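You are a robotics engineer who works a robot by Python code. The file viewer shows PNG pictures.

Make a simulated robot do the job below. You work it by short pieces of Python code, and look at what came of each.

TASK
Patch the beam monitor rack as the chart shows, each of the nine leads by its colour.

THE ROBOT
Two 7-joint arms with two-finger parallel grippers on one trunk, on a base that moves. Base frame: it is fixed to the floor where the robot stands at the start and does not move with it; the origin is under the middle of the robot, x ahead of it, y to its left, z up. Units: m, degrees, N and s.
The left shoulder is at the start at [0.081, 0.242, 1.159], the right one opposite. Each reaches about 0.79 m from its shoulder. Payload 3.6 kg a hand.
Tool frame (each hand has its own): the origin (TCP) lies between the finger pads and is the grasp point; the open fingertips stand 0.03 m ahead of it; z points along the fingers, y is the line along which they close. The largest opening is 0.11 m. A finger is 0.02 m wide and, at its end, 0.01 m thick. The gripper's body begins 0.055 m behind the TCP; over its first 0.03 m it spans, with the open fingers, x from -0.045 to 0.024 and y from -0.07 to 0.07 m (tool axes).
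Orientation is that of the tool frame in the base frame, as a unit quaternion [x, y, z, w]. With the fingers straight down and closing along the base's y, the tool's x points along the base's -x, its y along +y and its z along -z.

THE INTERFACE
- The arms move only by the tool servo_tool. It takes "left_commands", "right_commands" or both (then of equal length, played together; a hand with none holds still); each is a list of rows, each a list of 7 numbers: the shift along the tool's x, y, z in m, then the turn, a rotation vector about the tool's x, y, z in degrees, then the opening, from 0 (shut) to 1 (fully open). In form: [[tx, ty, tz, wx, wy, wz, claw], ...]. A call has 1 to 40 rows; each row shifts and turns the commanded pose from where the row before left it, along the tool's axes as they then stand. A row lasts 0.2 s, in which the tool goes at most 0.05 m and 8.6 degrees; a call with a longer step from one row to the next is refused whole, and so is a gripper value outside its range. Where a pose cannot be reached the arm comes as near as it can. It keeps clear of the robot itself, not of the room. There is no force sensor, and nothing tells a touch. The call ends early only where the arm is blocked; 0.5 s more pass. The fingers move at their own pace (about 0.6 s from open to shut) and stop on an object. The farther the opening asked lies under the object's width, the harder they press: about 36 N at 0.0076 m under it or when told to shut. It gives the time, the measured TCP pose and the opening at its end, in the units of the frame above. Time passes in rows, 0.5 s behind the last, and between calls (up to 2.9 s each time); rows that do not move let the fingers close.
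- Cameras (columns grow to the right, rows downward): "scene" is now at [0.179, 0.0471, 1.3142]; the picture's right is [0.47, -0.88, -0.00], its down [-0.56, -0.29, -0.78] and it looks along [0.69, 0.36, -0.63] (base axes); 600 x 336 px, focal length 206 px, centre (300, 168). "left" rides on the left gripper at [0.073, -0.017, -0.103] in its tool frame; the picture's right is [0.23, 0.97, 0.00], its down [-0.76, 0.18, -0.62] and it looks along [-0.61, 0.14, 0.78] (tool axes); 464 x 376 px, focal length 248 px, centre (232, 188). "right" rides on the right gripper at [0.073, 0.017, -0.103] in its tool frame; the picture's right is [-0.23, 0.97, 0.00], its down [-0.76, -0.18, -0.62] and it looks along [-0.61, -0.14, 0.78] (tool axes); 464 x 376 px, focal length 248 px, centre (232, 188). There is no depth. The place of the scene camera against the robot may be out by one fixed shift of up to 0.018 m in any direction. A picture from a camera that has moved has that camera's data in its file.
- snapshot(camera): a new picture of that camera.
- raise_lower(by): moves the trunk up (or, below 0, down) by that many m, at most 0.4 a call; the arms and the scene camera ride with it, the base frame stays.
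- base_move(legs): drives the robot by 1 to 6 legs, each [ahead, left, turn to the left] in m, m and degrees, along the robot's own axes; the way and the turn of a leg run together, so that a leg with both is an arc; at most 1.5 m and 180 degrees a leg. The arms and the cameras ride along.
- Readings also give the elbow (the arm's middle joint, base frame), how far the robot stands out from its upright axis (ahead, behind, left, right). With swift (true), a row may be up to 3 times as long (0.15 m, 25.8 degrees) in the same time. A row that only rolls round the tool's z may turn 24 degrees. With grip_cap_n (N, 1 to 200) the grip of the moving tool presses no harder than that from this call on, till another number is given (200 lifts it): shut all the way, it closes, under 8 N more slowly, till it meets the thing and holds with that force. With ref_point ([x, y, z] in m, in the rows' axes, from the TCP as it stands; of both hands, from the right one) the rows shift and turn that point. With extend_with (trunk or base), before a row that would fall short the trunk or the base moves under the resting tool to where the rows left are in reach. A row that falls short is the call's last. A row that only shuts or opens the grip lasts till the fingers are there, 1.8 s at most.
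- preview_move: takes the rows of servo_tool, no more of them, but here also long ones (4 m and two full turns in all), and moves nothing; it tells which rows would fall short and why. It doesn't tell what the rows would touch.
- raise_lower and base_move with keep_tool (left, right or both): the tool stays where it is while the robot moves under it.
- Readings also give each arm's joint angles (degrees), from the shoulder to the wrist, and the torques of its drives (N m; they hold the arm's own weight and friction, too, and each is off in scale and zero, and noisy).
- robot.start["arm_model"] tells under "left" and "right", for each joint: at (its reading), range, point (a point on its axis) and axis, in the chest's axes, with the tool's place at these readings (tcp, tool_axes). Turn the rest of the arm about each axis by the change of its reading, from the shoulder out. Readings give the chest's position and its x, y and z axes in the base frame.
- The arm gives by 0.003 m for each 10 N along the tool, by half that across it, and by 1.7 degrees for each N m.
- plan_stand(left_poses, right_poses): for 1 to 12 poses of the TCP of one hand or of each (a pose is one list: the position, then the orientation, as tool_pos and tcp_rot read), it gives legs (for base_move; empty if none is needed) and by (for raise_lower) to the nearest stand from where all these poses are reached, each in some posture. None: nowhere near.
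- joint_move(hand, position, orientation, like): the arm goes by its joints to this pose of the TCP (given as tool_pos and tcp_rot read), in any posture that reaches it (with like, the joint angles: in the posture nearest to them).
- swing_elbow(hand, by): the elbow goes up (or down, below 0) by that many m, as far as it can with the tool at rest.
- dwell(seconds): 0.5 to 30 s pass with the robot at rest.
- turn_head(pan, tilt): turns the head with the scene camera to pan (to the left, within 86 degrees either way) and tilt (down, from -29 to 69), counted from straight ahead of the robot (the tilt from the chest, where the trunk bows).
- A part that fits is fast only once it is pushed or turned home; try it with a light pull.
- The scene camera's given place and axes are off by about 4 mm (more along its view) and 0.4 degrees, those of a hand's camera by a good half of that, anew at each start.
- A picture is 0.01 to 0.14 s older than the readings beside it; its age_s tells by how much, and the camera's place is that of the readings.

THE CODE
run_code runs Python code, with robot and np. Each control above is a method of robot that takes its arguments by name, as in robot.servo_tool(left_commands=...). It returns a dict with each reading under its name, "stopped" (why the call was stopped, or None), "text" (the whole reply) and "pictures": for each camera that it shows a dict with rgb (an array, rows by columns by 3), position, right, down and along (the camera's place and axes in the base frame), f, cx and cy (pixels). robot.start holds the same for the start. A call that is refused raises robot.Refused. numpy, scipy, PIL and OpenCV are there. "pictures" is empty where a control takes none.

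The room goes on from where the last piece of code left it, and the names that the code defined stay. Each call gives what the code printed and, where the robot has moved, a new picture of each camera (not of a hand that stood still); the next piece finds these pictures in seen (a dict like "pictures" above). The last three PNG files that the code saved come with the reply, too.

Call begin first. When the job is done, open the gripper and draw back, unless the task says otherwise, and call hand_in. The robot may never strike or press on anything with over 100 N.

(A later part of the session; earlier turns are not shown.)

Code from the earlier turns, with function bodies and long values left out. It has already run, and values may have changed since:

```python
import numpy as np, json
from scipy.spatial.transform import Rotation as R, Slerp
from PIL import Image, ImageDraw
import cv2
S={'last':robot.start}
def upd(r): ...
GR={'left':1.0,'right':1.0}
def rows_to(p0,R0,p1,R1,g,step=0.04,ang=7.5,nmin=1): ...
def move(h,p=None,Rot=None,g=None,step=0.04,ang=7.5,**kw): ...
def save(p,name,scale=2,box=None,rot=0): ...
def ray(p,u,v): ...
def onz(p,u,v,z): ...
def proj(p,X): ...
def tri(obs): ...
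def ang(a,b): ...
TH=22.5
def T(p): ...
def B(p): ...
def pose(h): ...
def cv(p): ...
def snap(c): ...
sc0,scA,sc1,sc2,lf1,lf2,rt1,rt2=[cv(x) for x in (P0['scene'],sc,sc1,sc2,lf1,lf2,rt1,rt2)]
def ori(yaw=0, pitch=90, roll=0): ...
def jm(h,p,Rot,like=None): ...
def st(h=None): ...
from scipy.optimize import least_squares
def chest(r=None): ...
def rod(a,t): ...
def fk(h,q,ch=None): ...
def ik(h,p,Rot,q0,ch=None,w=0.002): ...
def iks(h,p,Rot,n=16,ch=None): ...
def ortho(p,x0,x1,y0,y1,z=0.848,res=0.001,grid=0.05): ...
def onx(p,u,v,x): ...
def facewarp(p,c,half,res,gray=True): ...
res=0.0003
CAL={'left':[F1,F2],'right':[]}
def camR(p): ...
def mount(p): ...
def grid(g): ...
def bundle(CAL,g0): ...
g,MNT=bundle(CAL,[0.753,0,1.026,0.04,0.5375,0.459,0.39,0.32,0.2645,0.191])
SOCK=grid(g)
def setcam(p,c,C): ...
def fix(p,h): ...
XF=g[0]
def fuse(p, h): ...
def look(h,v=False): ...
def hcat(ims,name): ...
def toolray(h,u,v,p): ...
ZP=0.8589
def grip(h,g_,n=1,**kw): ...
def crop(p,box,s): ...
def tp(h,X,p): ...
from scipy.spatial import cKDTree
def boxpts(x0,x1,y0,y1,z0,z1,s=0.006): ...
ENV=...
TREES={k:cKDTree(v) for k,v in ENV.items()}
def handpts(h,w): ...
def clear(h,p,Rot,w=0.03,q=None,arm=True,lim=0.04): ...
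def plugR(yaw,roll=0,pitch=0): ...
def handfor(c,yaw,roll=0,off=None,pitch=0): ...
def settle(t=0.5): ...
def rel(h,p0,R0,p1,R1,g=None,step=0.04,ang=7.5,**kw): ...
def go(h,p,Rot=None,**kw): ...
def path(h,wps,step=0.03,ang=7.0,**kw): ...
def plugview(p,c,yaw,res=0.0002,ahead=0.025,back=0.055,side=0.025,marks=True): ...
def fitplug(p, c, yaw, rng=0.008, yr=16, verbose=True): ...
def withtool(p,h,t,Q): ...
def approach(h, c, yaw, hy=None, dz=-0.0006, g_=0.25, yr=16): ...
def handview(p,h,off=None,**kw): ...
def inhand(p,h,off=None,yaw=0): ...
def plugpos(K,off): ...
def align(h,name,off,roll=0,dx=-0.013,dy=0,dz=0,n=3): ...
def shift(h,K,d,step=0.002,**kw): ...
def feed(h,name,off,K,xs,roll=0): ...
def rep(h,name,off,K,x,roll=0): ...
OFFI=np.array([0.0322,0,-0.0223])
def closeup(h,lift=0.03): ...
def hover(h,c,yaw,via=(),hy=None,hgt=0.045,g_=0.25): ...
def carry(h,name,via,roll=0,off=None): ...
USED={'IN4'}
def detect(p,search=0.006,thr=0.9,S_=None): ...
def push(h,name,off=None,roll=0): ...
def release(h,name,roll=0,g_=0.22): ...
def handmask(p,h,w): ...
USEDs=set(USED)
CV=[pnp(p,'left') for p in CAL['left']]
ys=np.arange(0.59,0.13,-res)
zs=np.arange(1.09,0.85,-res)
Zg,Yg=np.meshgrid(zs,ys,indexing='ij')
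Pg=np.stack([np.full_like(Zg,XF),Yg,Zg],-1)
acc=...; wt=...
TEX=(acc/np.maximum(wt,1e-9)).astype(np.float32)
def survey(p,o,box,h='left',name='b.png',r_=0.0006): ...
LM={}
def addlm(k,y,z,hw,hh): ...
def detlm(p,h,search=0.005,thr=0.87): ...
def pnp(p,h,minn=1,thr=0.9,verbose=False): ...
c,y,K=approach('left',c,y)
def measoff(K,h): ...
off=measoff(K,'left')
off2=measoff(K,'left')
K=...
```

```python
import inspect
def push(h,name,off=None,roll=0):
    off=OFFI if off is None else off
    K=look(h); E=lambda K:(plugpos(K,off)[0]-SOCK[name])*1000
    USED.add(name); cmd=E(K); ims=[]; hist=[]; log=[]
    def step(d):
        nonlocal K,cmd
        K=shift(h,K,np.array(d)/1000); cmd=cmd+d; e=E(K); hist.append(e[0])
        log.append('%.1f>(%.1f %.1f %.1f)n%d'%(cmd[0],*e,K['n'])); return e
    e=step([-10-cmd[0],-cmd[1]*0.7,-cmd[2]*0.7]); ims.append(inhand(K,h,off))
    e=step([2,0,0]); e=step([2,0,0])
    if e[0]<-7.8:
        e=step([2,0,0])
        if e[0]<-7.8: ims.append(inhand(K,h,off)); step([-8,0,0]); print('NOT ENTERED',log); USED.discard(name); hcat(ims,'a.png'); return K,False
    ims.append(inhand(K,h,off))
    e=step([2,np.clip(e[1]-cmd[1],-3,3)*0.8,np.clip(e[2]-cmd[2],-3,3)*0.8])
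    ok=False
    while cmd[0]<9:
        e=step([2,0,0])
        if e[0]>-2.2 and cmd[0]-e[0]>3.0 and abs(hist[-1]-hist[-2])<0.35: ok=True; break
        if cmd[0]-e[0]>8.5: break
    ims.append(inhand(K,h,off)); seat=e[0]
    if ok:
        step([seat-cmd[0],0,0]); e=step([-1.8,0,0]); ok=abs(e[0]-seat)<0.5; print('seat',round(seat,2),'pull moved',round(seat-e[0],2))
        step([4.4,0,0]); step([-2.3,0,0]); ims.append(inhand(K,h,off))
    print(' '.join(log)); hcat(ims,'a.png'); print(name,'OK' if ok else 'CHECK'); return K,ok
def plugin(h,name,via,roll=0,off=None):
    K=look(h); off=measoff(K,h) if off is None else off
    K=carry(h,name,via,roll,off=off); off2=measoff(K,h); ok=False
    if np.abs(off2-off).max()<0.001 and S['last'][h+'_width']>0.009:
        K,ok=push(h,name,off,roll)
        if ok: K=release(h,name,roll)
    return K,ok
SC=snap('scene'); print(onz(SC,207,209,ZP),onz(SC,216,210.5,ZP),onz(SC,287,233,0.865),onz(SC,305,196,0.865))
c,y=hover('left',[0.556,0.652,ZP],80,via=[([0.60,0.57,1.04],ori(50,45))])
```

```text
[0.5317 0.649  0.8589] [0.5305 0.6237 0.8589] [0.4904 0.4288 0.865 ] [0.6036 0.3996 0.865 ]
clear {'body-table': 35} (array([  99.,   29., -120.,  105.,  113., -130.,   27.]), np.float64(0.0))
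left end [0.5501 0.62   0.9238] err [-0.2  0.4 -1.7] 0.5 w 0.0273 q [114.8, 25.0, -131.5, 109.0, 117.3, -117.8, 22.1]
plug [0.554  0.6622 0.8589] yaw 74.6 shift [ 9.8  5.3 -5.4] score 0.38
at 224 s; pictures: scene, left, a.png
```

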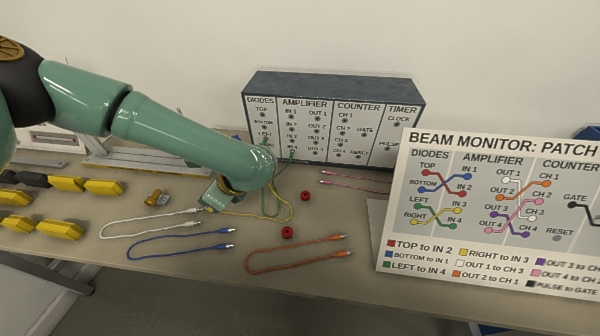

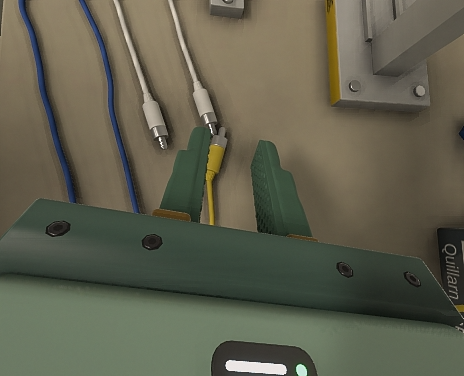

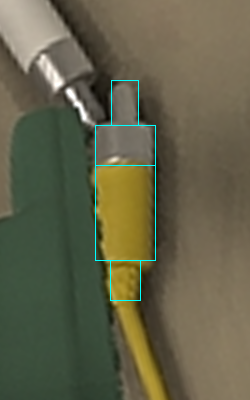

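```python
c,y,K=approach('left',c,y)
K=closeup('left')
if S['last']['left_width']>0.009:
    K,ok=plugin('left','IN3',[([0.56,0.61,0.97],ori(70,45)),([0.63,0.50,1.01],ori(20,45))])
```

```text
h 0.03 tool-aim [ 1.8 -1.4 -0.9] n 0 plug [0.5545 0.6615 0.8589] yaw 74.1 shift [-0.6 -0.4 -0.6] score 0.37
h 0.01 tool-aim [0.3 0.2 0.5] n 0 plug [0.5539 0.6624 0.8589] yaw 74.0 shift [ 0.7  0.9 -0.1] score 0.36
h 0.004 tool-aim [-0.3  0.3  0.2] n 0 
h 0.0 tool-aim [-0.2  0.4  0.2] n 0 
width 0.0104 grasp z 0.8797383467781731 0.8814383467781731
in-hand shift mm -0.3 edge 0.118
left end [0.6996 0.4561 0.9656] err [ 0.9 -1.9 -2. ] 0.3 w 0.0104 q [98.3, 27.5, -101.9, 99.1, 65.0, -81.8, -70.9]
aligned [-12.48   0.69   0.65] n 19 ang 0.47
in-hand shift mm -0.4 edge 0.162
seat -0.03 pull moved 0.07
-10.0>(-10.3 0.1 -0.1)n18 -8.0>(-9.7 0.1 0.3)n18 -6.0>(-8.3 0.0 0.6)n17 -4.0>(-6.8 -0.1 0.5)n16 -2.0>(-5.7 -0.1 0.6)n16 0.0>(-5.1 -0.1 0.6)n18 2.0>(-3.8 -0.3 0.7)n18 4.0>(-0.0 -0.3 0.7)n17 6.0>(-0.0 -0.3 0.7)n17 -0.0>(-0.0 -0.3 0.7)n18 -1.8>(-0.1 -0.3 0.7)n18 2.6>(-0.1 -0.3 0.8)n17 0.3>(-0.1 -0.3 0.8)n18
IN3 OK
at 260 s; pictures: scene, left, c.png, a.png, b.png
```

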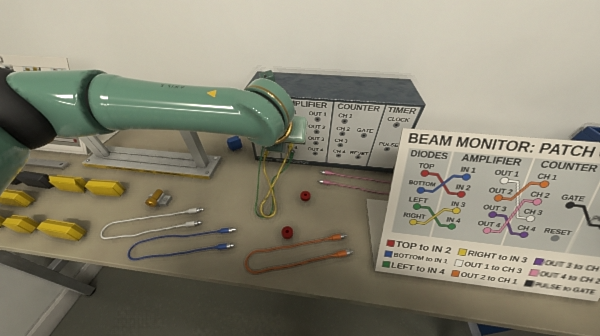

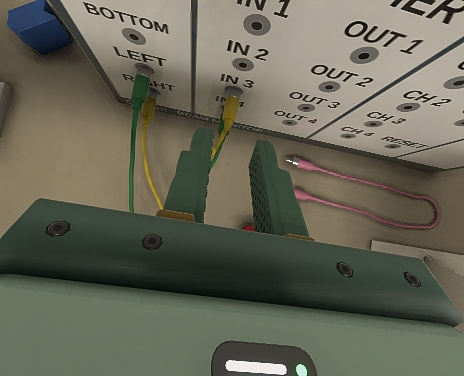

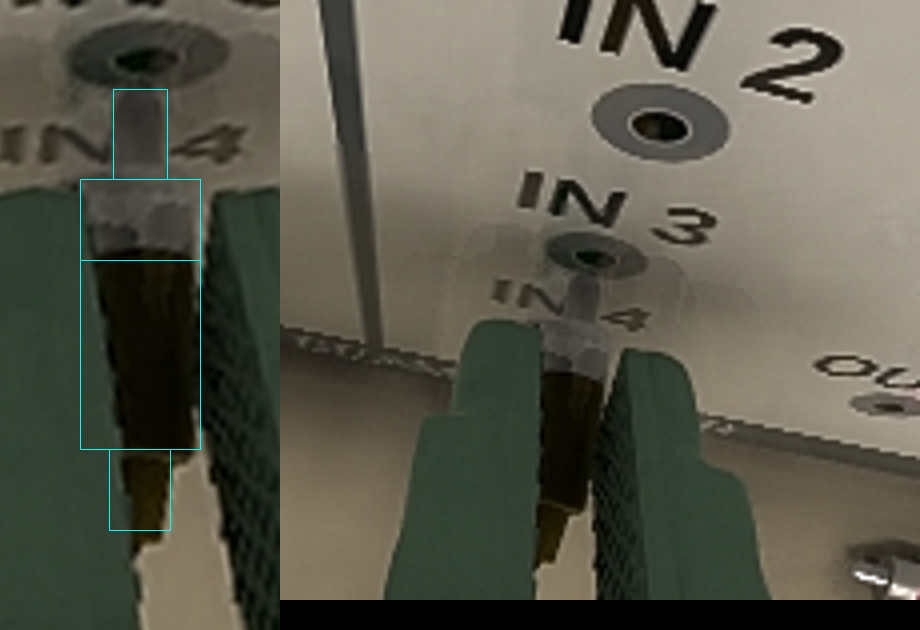

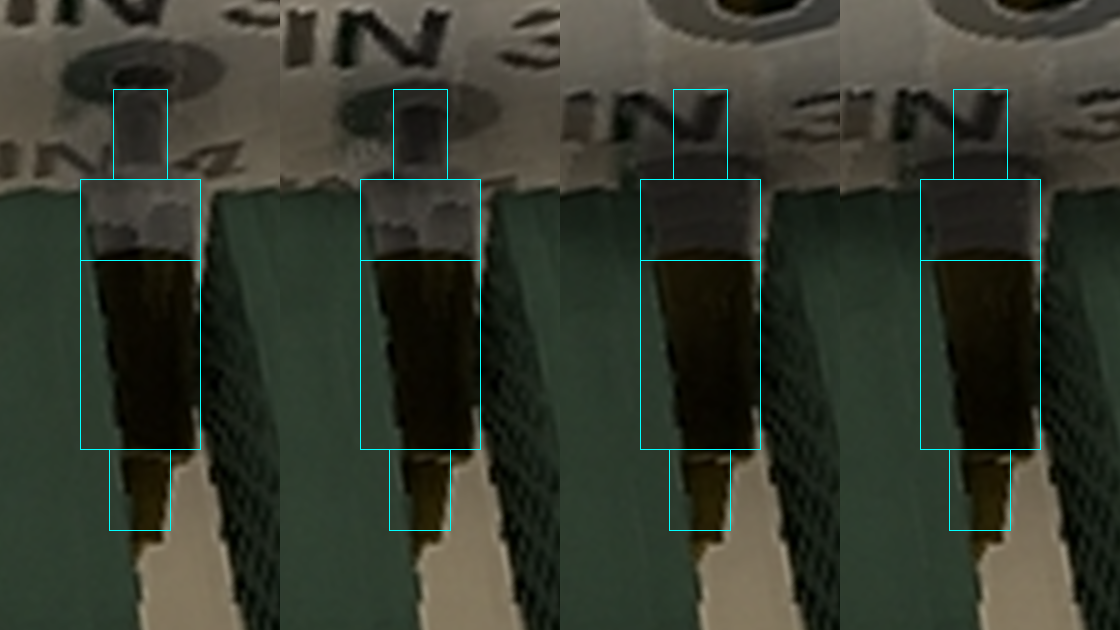

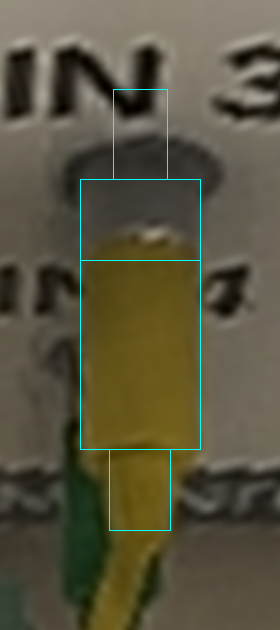

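```python
OFFI=np.array([0.0322,0,-0.0227])
path('left',[([0.58,0.60,1.12],ori(0,45)),([0.50,0.78,1.15],ori(0,45))])
r=upd(robot.raise_lower(by=0.15,keep_tool='left')); settle(); st()
print(robot.preview_move(right_commands=rows_to(*pose('right'),np.array([0.28,-0.22,1.15]),ori(80,35),1.0))['text'][:600])
```

```text
left end [0.5007 0.7795 1.1509] err [ 0.7 -0.5  0.9] 0.3 w 0.0248 q [121.5, 100.0, -83.4, 132.0, 108.8, -90.0, -120.3]
left [0.5007 0.7797 1.1493] z [ 0.707  -0.0002 -0.7072] w 0.0248 q [111.9, 98.7, -115.3, 130.0, 70.0, -58.8, -120.6] elbow [0.109  0.9066 1.3001]
right [ 0.5008 -0.15    1.3701] z [ 0.7072  0.0016 -0.707 ] w 0.1097 q [47.0, 99.0, -14.7, 107.7, 119.1, -85.8, -139.1] elbow [ 0.1127 -0.1971  1.372 ]
base [0.0825 0.3559] -0.1999999999999993 chest [0.1039 0.3535 1.3237] [0.447, 0.296, 0.621, 0.614] [-0.438, 0.325]
right hand would fall short: row 7, 8, 9, 10, 11 (row 7: joint 1, 5, 7 at its end (1 is at the shoulder); short by 0.01 m and 3.0 degrees; another posture of the arm reaches the last pose; with extend_with the robot looks for a place from which the rows are in reach)
at 267 s; pictures: scene, right, left
```

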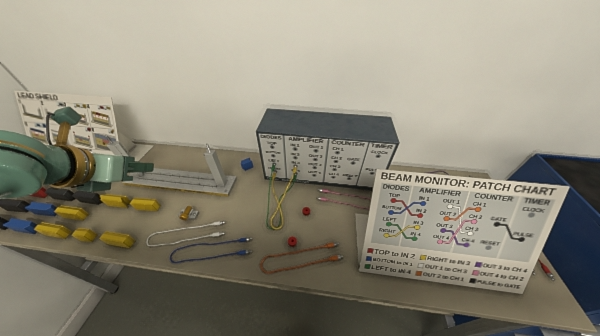

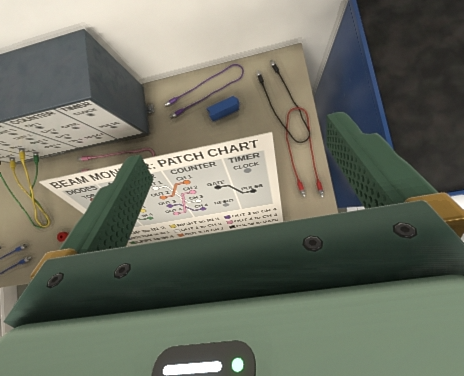

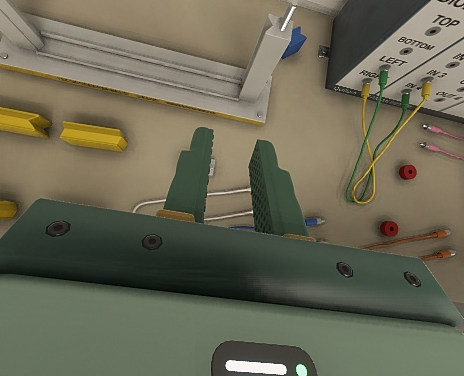

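```python
path('left',[([0.42,0.80,1.12],ori(-40,40)),([0.33,0.72,1.10],ori(-85,30))],step=0.03); settle()
r=upd(robot.turn_head(pan=0,tilt=69)); V1=look('left'); V2=snap('scene'); save(V1,'a.png',2.5); save(V2,'b.png',2)
```

```text
left end [0.3291 0.7198 1.1015] err [-0.9 -0.2  1.5] 0.4 w 0.0248 q [23.6, 108.6, -63.7, 115.6, -30.4, 67.7, -145.6]
at 274 s; pictures: scene, left, a.png, b.png
```

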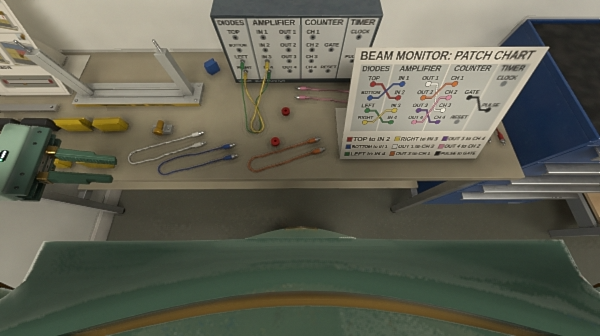

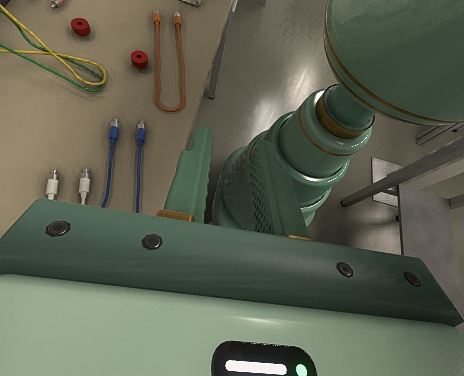

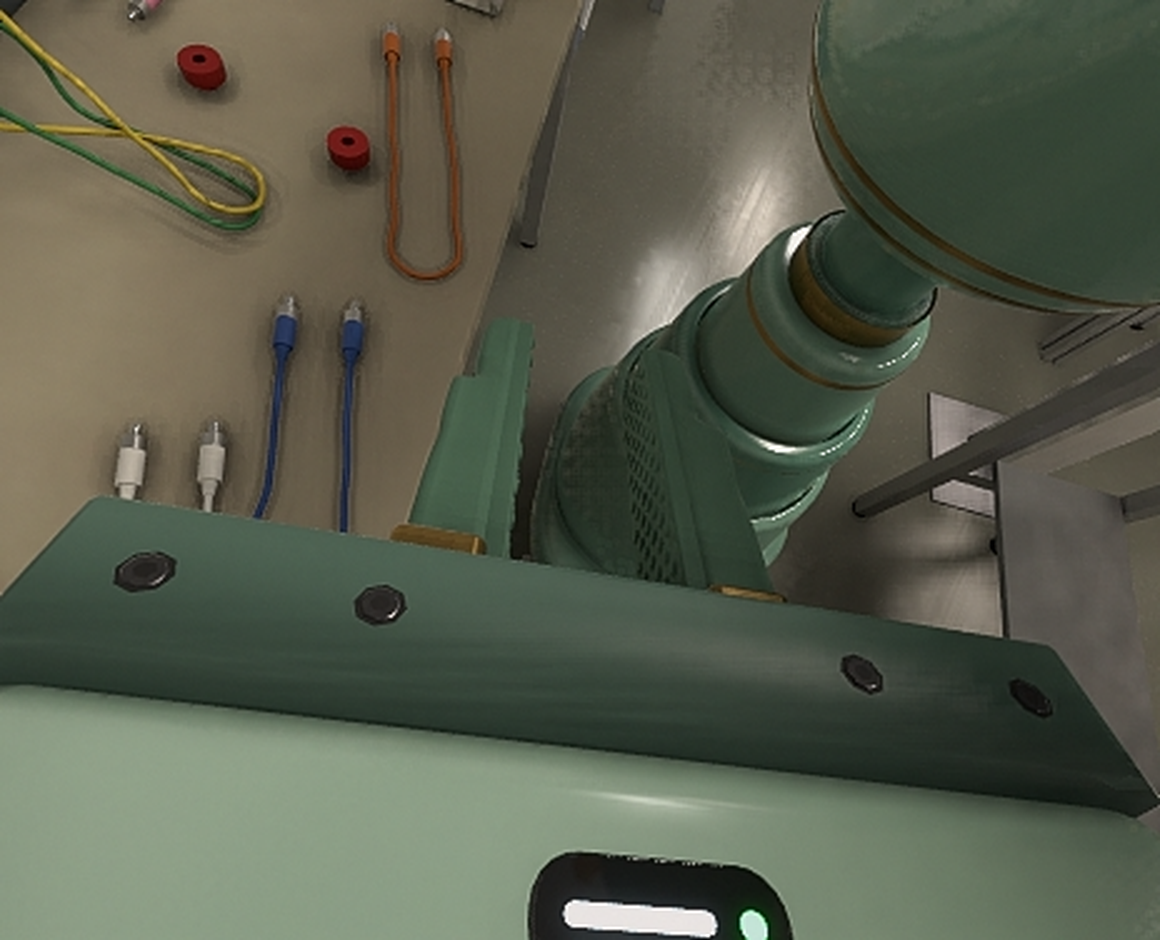

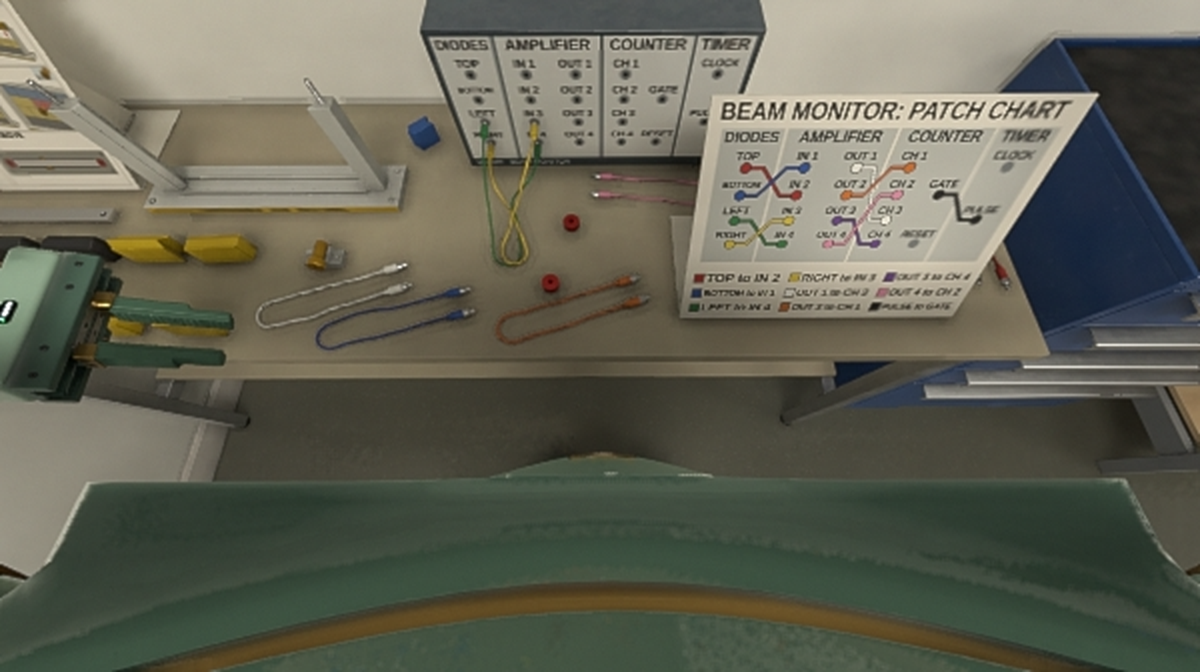

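```python
print('leg foot',onz(V2,394,210,0),onz(V1,211,97,0),'left leg',onz(V2,122,212,0))
print('base front',onz(V1,213,215,0.08),onz(V2,302,226,0.08),'rear leg',onz(V1,344,204,0),onz(V1,398,218,0))
print('rear table corner z=.75',onz(V1,399,184,0.75),onz(V1,401,254,0.75),'plate',onz(V1,372,158,0),onz(V1,373,200,0))
print('shelf corner',tri([(sc2,456,295),(V2,417,187)]))
print('cabinet top front-left',tri([(sc0,456,294),(scA,474,257),(V2,522,167)][1:]),tri([(scA,474,257),(cv(rt1),143,240)]),tri([(scA,413,152),(V2,528,19)]))
print('cab foot',onz(V2,422,203,0.0))
print('trunk front',[onz(V1,u,v,z) for u,v,z in[(300/1.0,110,0.85),(298,112,0.75),(278,130,0.6)]])
```

```text
leg foot [ 0.4265 -0.2989  0.    ] [ 0.4423 -0.2946  0.    ] left leg [0.4202 1.5831 0.    ]
base front [0.2658 0.4478 0.08  ] [0.3139 0.3407 0.08  ] rear leg [-0.4634  0.1672  0.    ] [-0.8172  0.1611  0.    ]
rear table corner z=.75 [-0.1114  0.4492  0.75  ] [-0.1036  0.6206  0.75  ] plate [-0.6538 -0.2067  0.    ] [-0.6529  0.0896  0.    ]
shelf corner (array([ 0.4888, -0.2835,  0.3564]), [array([-0.2, -0.1]), array([0.1, 0.1])])
cabinet top front-left (array([ 0.5203, -0.5584,  0.7177]), [array([-8. , 16.8]), array([ 14.2, -14.1])]) (array([ 0.2837, -0.2154,  1.2288]), [array([10.5, -2.6]), array([ 23.3, -16.9])]) (array([ 0.8908, -0.4098,  0.9765]), [array([ 0. , -0.1]), array([-0.1,  0.2])])
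cab foot [ 0.4745 -0.5038  0.    ]
trunk front [array([0.1992, 0.4175, 0.85  ]), array([0.1647, 0.3284, 0.75  ]), array([0.1654, 0.279 , 0.6   ])]
at 274 s; pictures: none, as the robot has not moved
```

```python
ENV['cab']=boxpts(0.42,0.92,-1.0,-0.39,0.6,0.985,0.012); TREES['cab']=cKDTree(ENV['cab'])
def jcheck(h,p,Q,like):
    q0=np.array(S['last'][h+'_joint angles']); q1,e=ik(h,np.array(p,float),Q,np.array(like,float)); m=1; lo=9
    for t in np.linspace(0,1,12):
        pp,A_,pts=fk(h,q0+(q1-q0)*t); P=np.concatenate(list(handpts(h,S['last'][h+'_width']).values()))@A_.T+pp
        m=min([m]+[tr.query(P,distance_upper_bound=0.3)[0].min() for tr in TREES.values()]+[tr.query(np.linspace(pts[3],pts[5],20),distance_upper_bound=0.3)[0].min()-0.055 for tr in TREES.values()]); lo=min(lo,P[:,2].min())
    print('joint path to',np.round(q1),'ik',round(e,3),'clearance',round(m,3),'lowest',round(lo,3)); return q1,(m>0.04 and lo>0.95 and e<0.01)
def jsafe(h,p,Q,like):
    q1,ok=jcheck(h,p,Q,like)
    if ok: jm(h,p,Q,like=q1)
    else: print('NOT MOVED')
    return ok
def basepose():
    b=S['last']['robot x, y, heading']; return T([b[0],b[1],0])[:2],b[2]-TH
def base_to(x,y,hd=None,**kw):
    p,a=basepose(); d=R.from_euler('z',-a,degrees=True).apply([x-p[0],y-p[1],0]); legs=[]
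    if np.hypot(d[0],d[1])>0.005: legs.append([float(d[0]),float(d[1]),0.0])
    if hd is not None and abs(hd-a)>0.7: legs.append([0.0,0.0,float(hd-a)])
    t0=S['last']['time']; r=upd(robot.base_move(legs=legs,**kw))
    for l in r['text'].split('\n'):
        if 'reach' in l or 'short' in l or 'bump' in l or 'block' in l: print('  !!',l)
    print('base',basepose(),'took',round(S['last']['time']-t0,1),r['stands out'])
upd(robot.turn_head(pan=0,tilt=45))
path('left',[([0.42,0.66,1.22],ori(-50,35))])
if jsafe('left',[0.50,0.56,1.2],ori(0,45),[90,45,-80,125,90,-110,-70]):
    base_to(0.17,0.30,0)
    upd(robot.raise_lower(by=-0.07,keep_tool='left')); settle(); st()
    clear('left',[0.679,0.346,0.883],ori(83,90)); clear('left',[0.679,0.346,0.883],ori(70,90))
```

```text
left end [0.4207 0.6567 1.2201] err [ 0.7 -3.3  0.1] 0.4 w 0.0248 q [22.0, 124.9, -38.9, 138.7, -3.0, 21.5, -98.3]
joint path to [  90.   58.  -84.  143.   82. -108.  -61.] ik 0.0 clearance 0.188 lowest 1.157
left [0.5011 0.5607 1.1994] z [ 0.7066 -0.0012 -0.7076] w 0.0248 q [88.8, 57.8, -82.8, 143.3, 81.8, -108.9, -61.0] elbow [0.3127 0.8421 1.315 ]
base (array([0.1712, 0.2976]), -0.3000000000000007) took 2.2 [0.446, 0.303, 0.555, 0.614]
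left [0.5899 0.5021 1.2003] z [ 0.7076 -0.0034 -0.7066] w 0.0248 q [103.7, 57.4, -77.5, 143.4, 101.6, -115.2, -58.7] elbow [0.4171 0.7875 1.2856]
right [ 0.5903 -0.2074  1.3006] z [ 0.7072  0.0016 -0.707 ] w 0.1097 q [51.0, 105.7, -19.9, 109.7, 121.8, -79.2, -142.6] elbow [ 0.192  -0.248   1.3244]
base [0.1711 0.2977] -0.3000000000000007 chest [0.2076 0.2971 1.2536] [0.447, 0.303, 0.555, 0.611] [-0.368, 0.395]
clear {'fing-spools': 29, 'body-rack': 12, 'wrist-rack': 27, 'fore-rack': 22} (array([  68.,   12.,  -80.,   71.,   95., -102.,   -7.]), np.float64(0.0))
clear {'fing-rack': 40, 'fing-spools': 25, 'body-rack': 10, 'cam-rack': 33, 'wrist-rack': 27, 'fore-rack': 22} (array([  68.,   12.,  -80.,   71.,   95., -102.,  -20.]), np.float64(0.0))
at 285 s; pictures: scene, right, left
```

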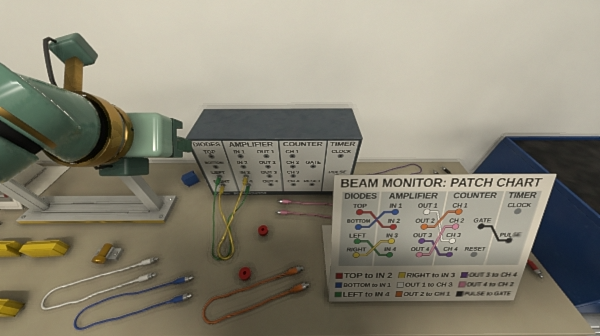

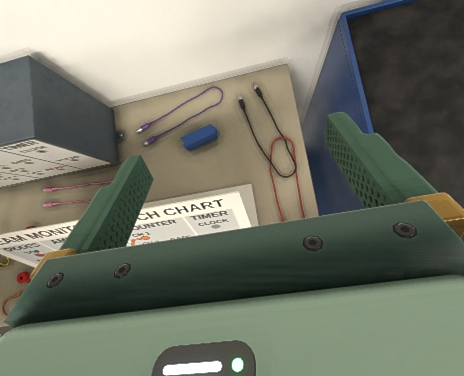

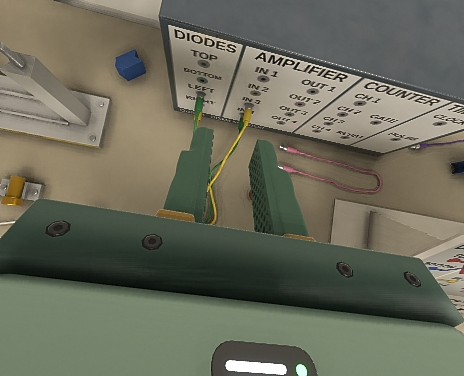

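```python
GR['left']=0.27
path('left',[([0.62,0.43,1.08],ori(30,65)),([0.64,0.38,1.0],ori(80,90)),([0.672,0.348,0.93],ori(80,90))]); settle(); K=look('left',True)
c,y=fitplug(K,[0.685,0.364,ZP],83); hcat([plugview(K,c,y)],'a.png')
```

```text
left end [0.6731 0.3488 0.9286] err [ 1.1  0.8 -1.4] 0.5 w 0.0296 q [80.7, 15.0, -93.4, 77.6, 107.1, -96.5, -6.5]
pnp n 2 2 dt [ 1.4 -0.2  0.5] dr [-0.02  0.02  0.14] med 0.03
plug [0.6872 0.3631 0.8589] yaw 85.6 shift [-0.6 -3.1  2.6] score 0.24
at 289 s; pictures: scene, left, a.png
```

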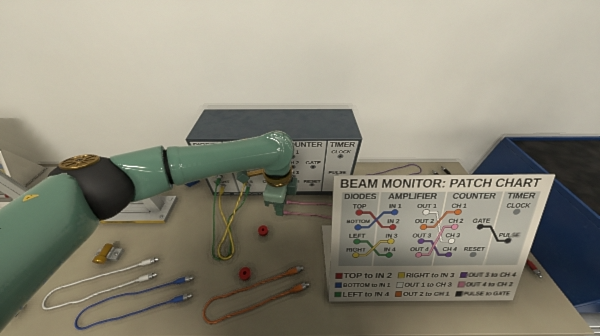

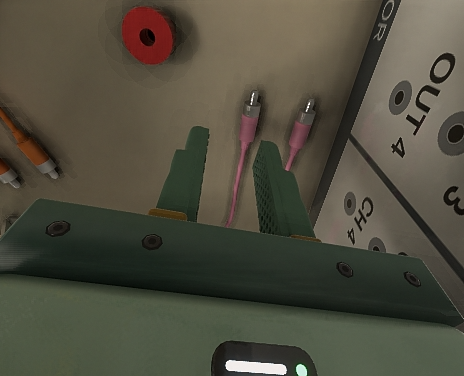

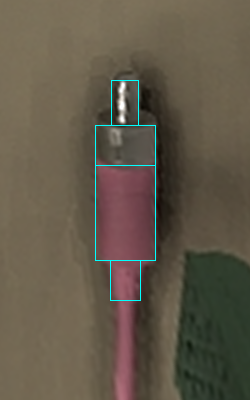

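```python
rel('left',*K['tool'],[0.6815,0.3455,0.8830],ori(83,90),step=0.012); settle()
grip('left',0.14); print(grip('left',0,2)); K=look('left'); save(K,'a.png',3,box=(150,80,330,230))
if S['last']['left_width']>0.009:
    path('left',[([0.67,0.345,0.96],None),([0.66,0.34,1.10],ori(60,80)),([0.66,0.35,1.25],ori(20,45)),([0.66,0.36,1.40],ori(0,10))],step=0.02); settle(1.5)
```

```text
0.0103
left end [0.6585 0.3623 1.3995] err [-1.5  2.3 -0.5] 0.3 w 0.0103 q [114.0, 24.3, -71.9, 120.4, 83.1, -130.7, -52.7]
at 300 s; pictures: scene, left, a.png
```

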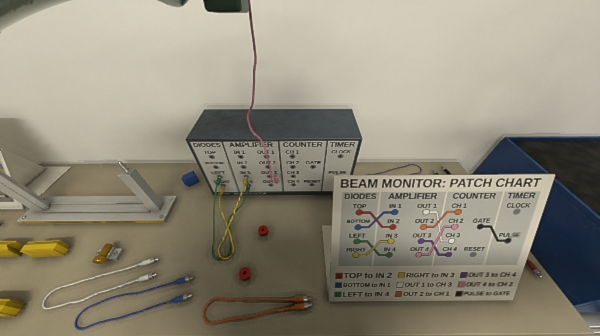

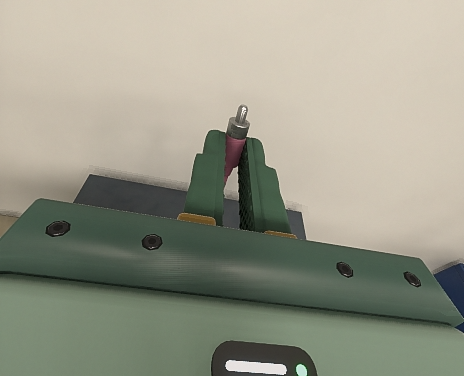

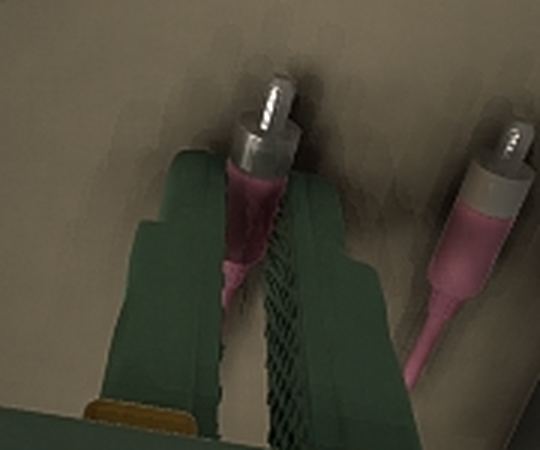

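```python
SC=snap('scene'); save(SC,'a.png',4,box=(180,90,360,336)); settle(1); SC2=snap('scene')
print(np.abs(SC['rgb'].astype(int)-SC2['rgb'].astype(int))[100:200,230:300].max())
def sonz(SC,u,v,z=ZP): return onz(SC,u,v,z)+[0.017,0.004,0]
print(sonz(SC,310,299),sonz(SC,310,305),sonz(SC,263,230,0.866),sonz(SC,245,273,0.866)); print(onx(SC,276,181,0.64))
```

```text
117
[0.4571 0.2769 0.8589] [0.4456 0.2773 0.8589] [0.6237 0.4029 0.866 ] [0.5106 0.4326 0.866 ]
[0.64   0.3509 1.0362]
at 305 s; pictures: scene, a.png
```

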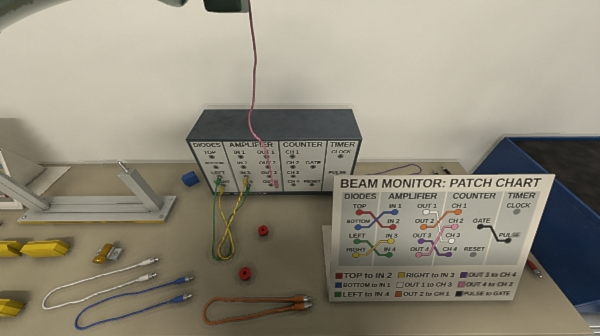

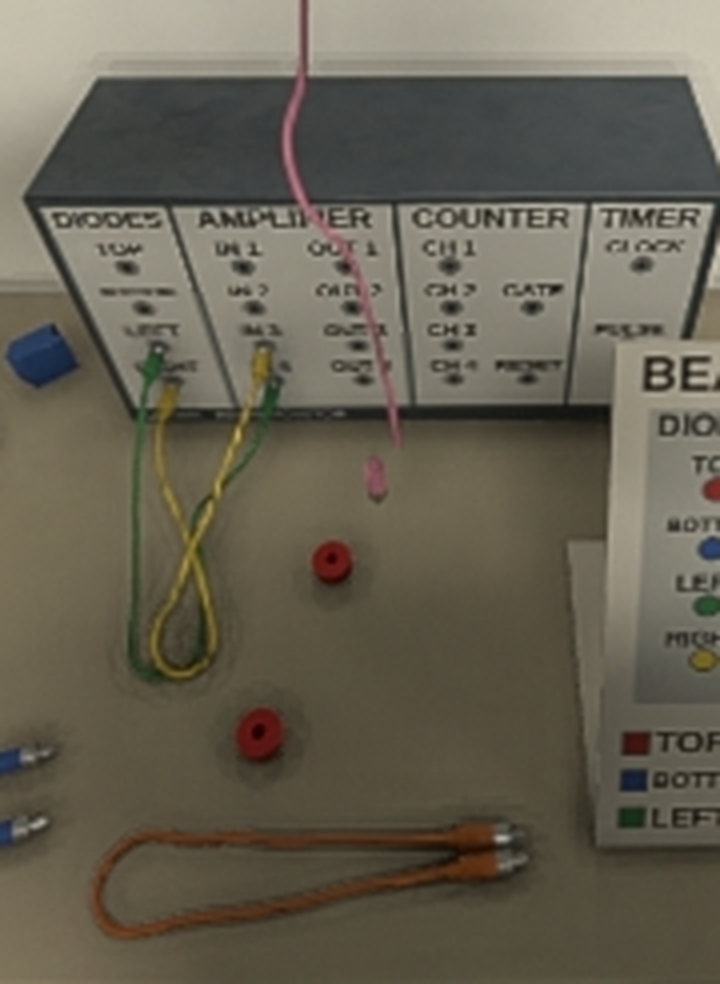

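```python
def film(box,n=6,dt=0.6,name='a.png',s=2,cam='scene'):
    ims=[]
    for i in range(n):
        upd(robot.dwell(seconds=dt)); p=snap(cam); ims.append(crop(p,box,s))
    hcat(ims,name); return p
settle(10); SC=film((230,130,320,260),s=2)
```

```text
at 325 s; pictures: scene, a.png
```

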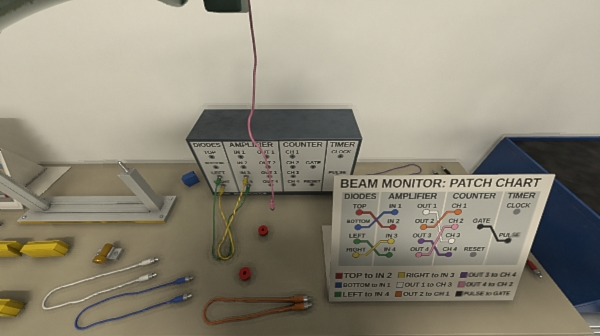

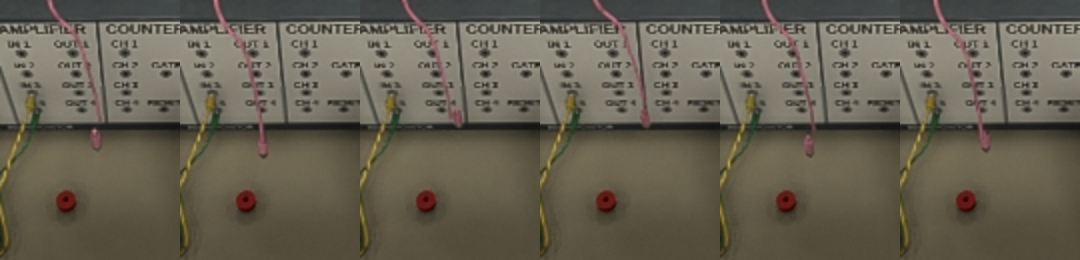

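```python
path('left',[([0.64,0.40,1.43],None),([0.615,0.62,1.42],None)],step=0.008); settle(3)
path('left',[([0.615,0.63,1.335],None)],step=0.005); settle(1.0)
SC=film((120,130,260,290),n=3,s=3)
```

```text
left end [0.6151 0.6217 1.419 ] err [ 0.1  1.7 -1. ] 0.0 w 0.0103 q [97.0, 74.0, -42.6, 132.8, 86.5, -96.0, -97.3]
left end [0.6166 0.6285 1.334 ] err [ 1.6 -1.5 -1. ] 0.2 w 0.0103 q [82.2, 86.9, -46.7, 142.7, 66.9, -77.2, -93.5]
at 346 s; pictures: scene, left, a.png
```

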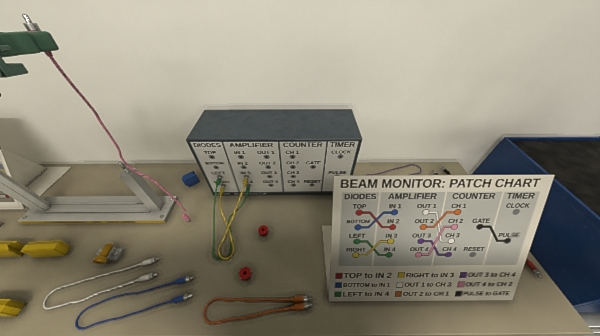

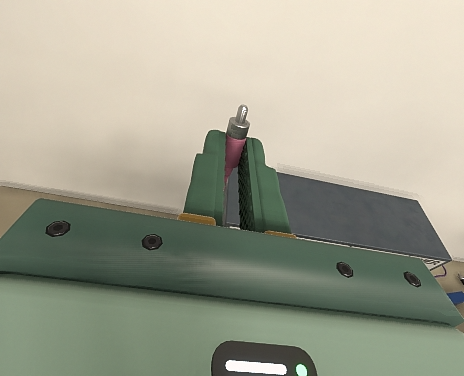

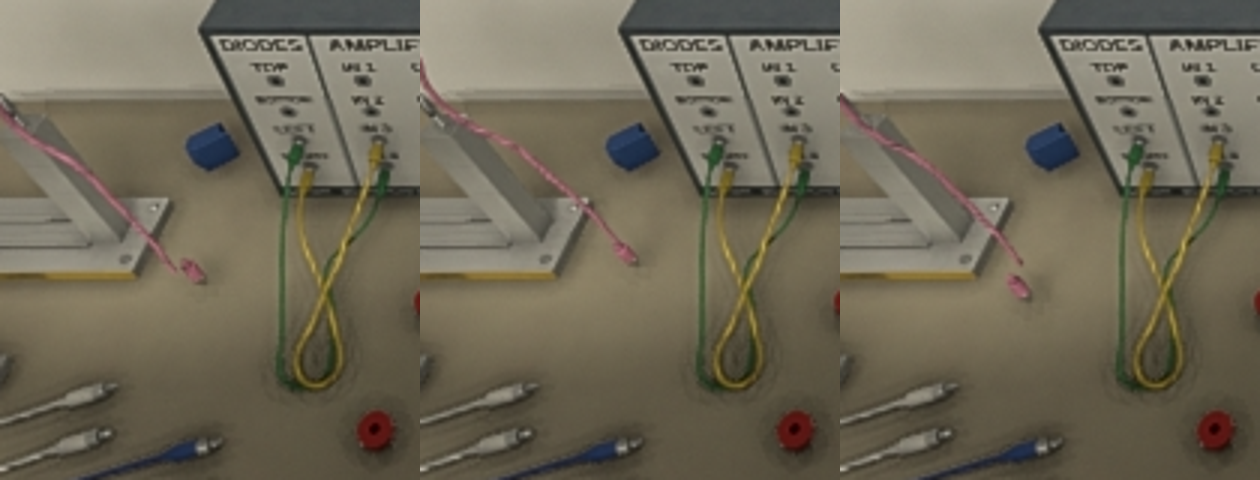

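```python
print(onx(SC,187,222,0.60))
path('left',[([0.615,0.635,1.315],None)],step=0.004); settle(0.6)
SC=film((120,130,260,290),n=2,s=3)
print(sonz(SC,187,227))
```

```text
[0.6    0.5886 0.9224]
left end [0.6161 0.6342 1.3153] err [ 1.1 -0.8  0.3] 0.2 w 0.0103 q [78.9, 89.9, -49.0, 143.9, 60.4, -72.2, -92.1]
[0.6379 0.6252 0.8589]
at 350 s; pictures: scene, left, a.png
```

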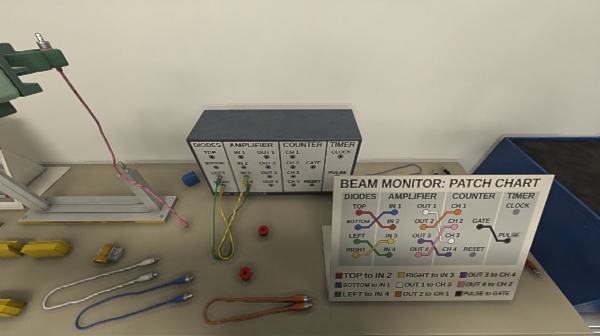

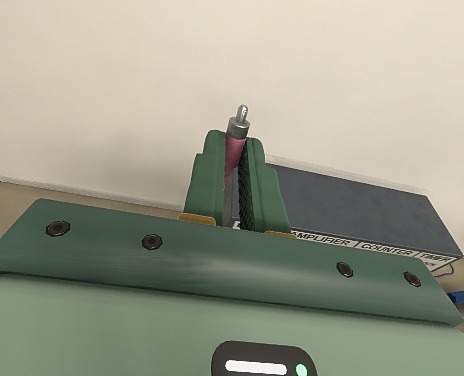

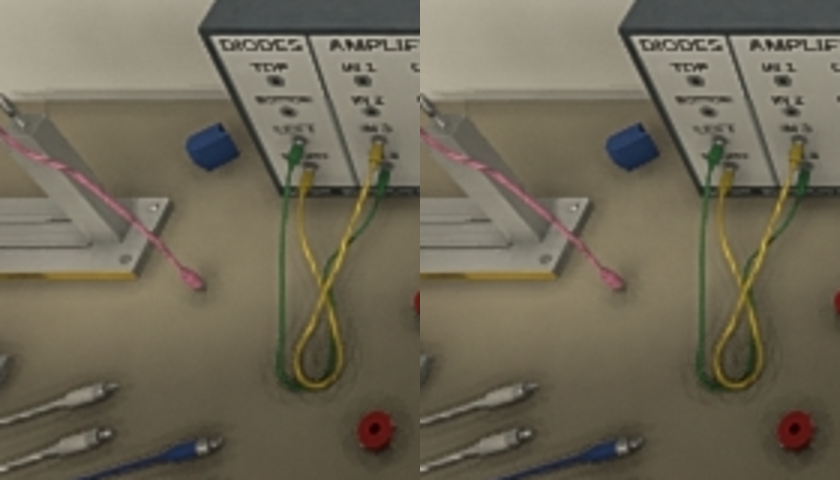

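```python
path('left',[([0.61,0.56,1.305],ori(0,15)),([0.595,0.49,1.265],ori(0,30)),([0.57,0.43,1.19],ori(-10,45))],step=0.012); settle()
SC=snap('scene'); i1=crop(SC,(120,130,340,320),3)
path('left',[([0.56,0.38,1.08],ori(-20,65)),([0.585,0.345,0.97],ori(-30,85)),([0.635,0.32,0.90],ori(-30,90))],step=0.012); settle()
hcat([i1],'a.png')
```

```text
!! left hand out of reach, approached as far as the arm can: row 1 (row 1: joint 4 at its end (1 is at the shoulder); short by 0.007 m and 0.0 degrees)
left end [0.6175 0.6305 1.3153] err [ 47.5 200.5 125.3] 35.9 w 0.0103 q [79.2, 88.9, -48.7, 143.8, 61.7, -73.7, -92.1]
  !! left hand out of reach, approached as far as the arm can: row 1 (row 1: joint 4 at its end (1 is at the shoulder); short by 0.008 m and 1.0 degrees)
left end [0.6176 0.6269 1.3119] err [-17.4 306.9 411.9] 83.6 w 0.0103 q [79.2, 88.0, -48.6, 144.0, 62.3, -75.1, -91.6]
at 352 s; pictures: scene, left, a.png
```

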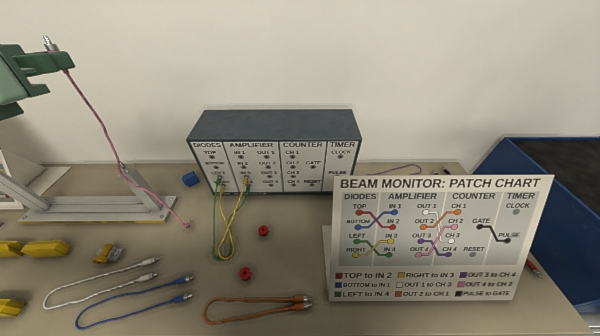

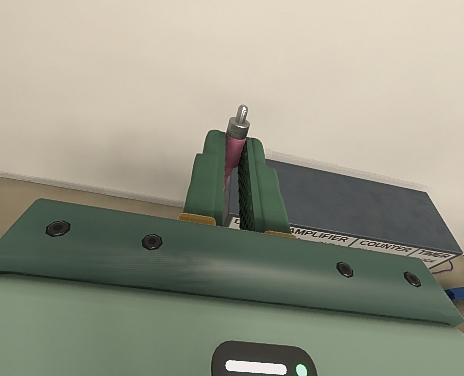

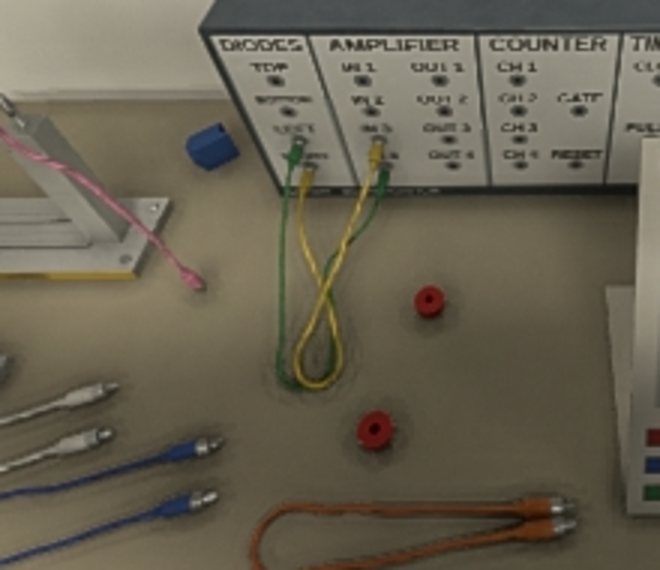

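```python
class Short(Exception): pass
def path(h,wps,step=0.03,ang=7.0,check=True,**kw):
    p0,R0=pose(h); rows=[]; coarse=[]
    for p,Q in wps:
        p=np.array(p,float); Q=R0 if Q is None else Q; rows+=rows_to(p0,R0,p,Q,GR[h],step,ang); coarse+=rows_to(p0,R0,p,Q,GR[h],0.045,8.4); p0,R0=p,Q
    if check:
        t=robot.preview_move(**{h+'_commands':coarse[:40]})['text']
        if 'would fall short' in t and 'no row' not in t: raise Short(t[:500])
    while rows:
        r=upd(robot.servo_tool(**{h+'_commands':rows[:40]},**kw)); rows=rows[40:]
        for l in r['text'].split('\n'):
            if 'reach' in l or 'short' in l or 'block' in l: raise Short(l)
        if r.get('stopped'): raise Short(r['stopped'])
    p,Q=pose(h); print(h,'end',p,'err',np.round((p-p0)*1000,1),round(np.degrees((Q.inv()*R0).magnitude()),1),'w',S['last'][h+'_width'],'q',S['last'][h+'_joint angles'])
path('left',[([0.635,0.60,1.315],ori(0,45)),([0.625,0.54,1.305],ori(0,60)),([0.60,0.48,1.265],ori(-5,65)),([0.58,0.43,1.19],ori(-10,70))],step=0.012,ang=3); settle()
SC=snap('scene'); i1=crop(SC,(120,130,340,320),3)
hcat([i1],'a.png')
```

```text
left end [0.5779 0.4293 1.1916] err [-2.1 -0.7  1.6] 0.4 w 0.0103 q [102.6, 40.7, -73.8, 126.3, 129.4, -122.0, -63.5]
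at 361 s; pictures: scene, left, a.png
```

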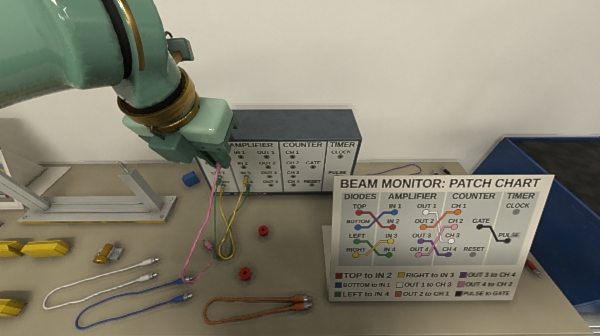

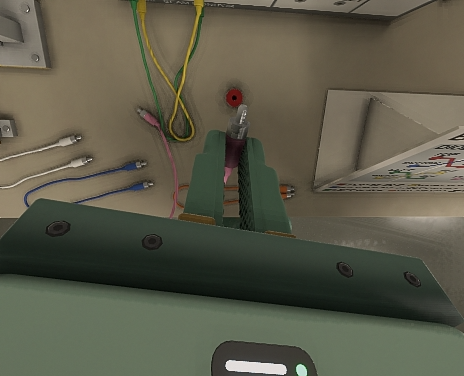

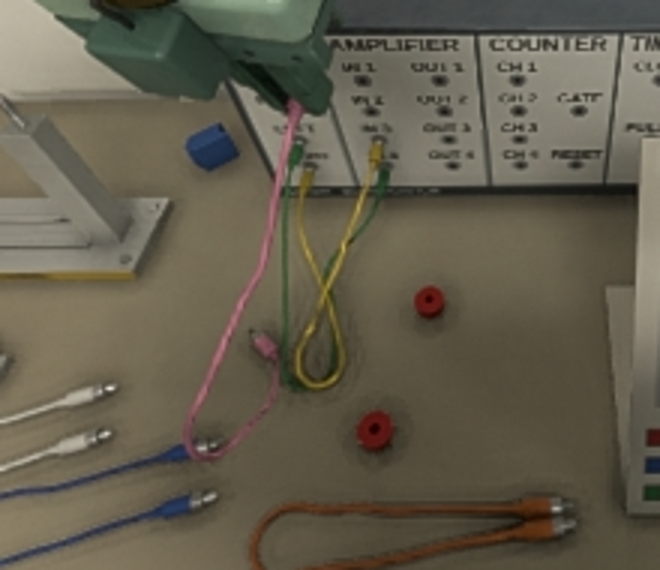

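```python
path('left',[([0.63,0.37,1.12],ori(-20,80)),([0.64,0.335,1.02],ori(-30,88)),([0.635,0.32,0.92],ori(-30,90))],step=0.012,ang=3); settle()
K=look('left'); rel('left',*K['tool'],[0.635,0.32,0.8835],ori(-30,90),step=0.008); settle()
grip('left',0.27,2); settle()
path('left',[([0.635,0.32,0.95],None),([0.60,0.36,1.02],ori(-20,45))],step=0.02); settle(); K=look('left',True); ortho(K,0.42,0.78,0.2,0.7,ZP,0.0007).save('a.png')
```

```text
left end [0.6352 0.3206 0.9179] err [ 0.2  0.6 -2.1] 0.3 w 0.0103 q [66.5, 12.7, -76.9, 84.5, 98.7, -113.7, -104.7]
left end [0.5975 0.3592 1.0213] err [-2.5 -0.8  1.3] 0.4 w 0.0294 q [58.0, 33.7, -74.3, 132.7, 54.1, -106.6, -79.9]
pnp n 5 6 dt [0.1 1.  0.3] dr [-0.05 -0.01  0.19] med 0.04
at 375 s; pictures: scene, left, a.png
```

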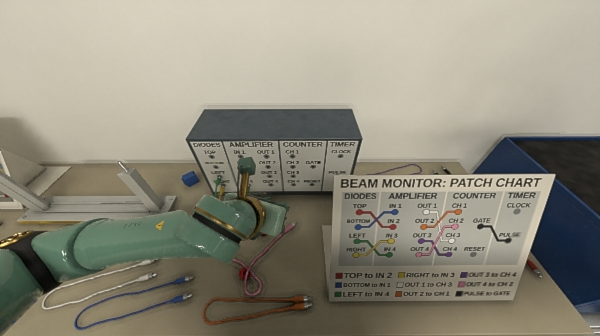

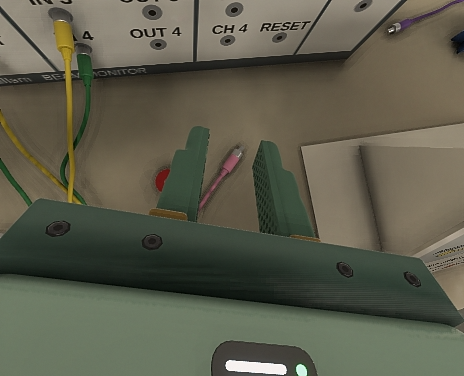

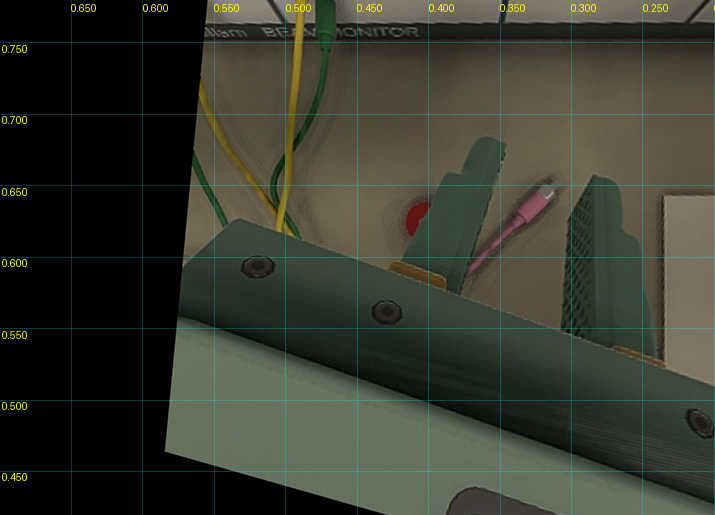

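```python
c,y=hover('left',[0.648,0.312,ZP],-42)
c,y,K=approach('left',c,y)
K=closeup('left')
SC=snap('scene'); hcat([crop(SC,(170,190,330,336),4)],'a.png')
```

```text
clear {'fing-spools': 19, 'body-spools': 13, 'body-table': 35} (array([  58.,   35.,  -91.,  109.,   32.,  -54., -113.]), np.float64(0.0))
left end [0.6237 0.336  0.9266] err [0.1 2.  1.1] 0.4 w 0.0277 q [55.3, 36.6, -81.6, 115.1, 40.8, -62.3, -118.0]
plug [0.6472 0.3145 0.8589] yaw -47.0 shift [-2.2  2.9 -5. ] score 0.28
h 0.03 tool-aim [ 0.8  0.4 -0.1] n 0 plug [0.6477 0.3155 0.8589] yaw -45.1 shift [-0.4  0.5  1.9] score 0.29
h 0.01 tool-aim [-0.1 -0.9  0.6] n 0 plug [0.6484 0.316  0.8589] yaw -43.3 shift [0.2 0.3 1.8] score 0.33
h 0.004 tool-aim [-0.3 -0.3  0.1] n 0 
h 0.0 tool-aim [ 0.   0.1 -0.2] n 0 
width 0.0108 grasp z 0.8796092134731982 0.8777092134731982
at 386 s; pictures: scene, left, b.png, a.png
```

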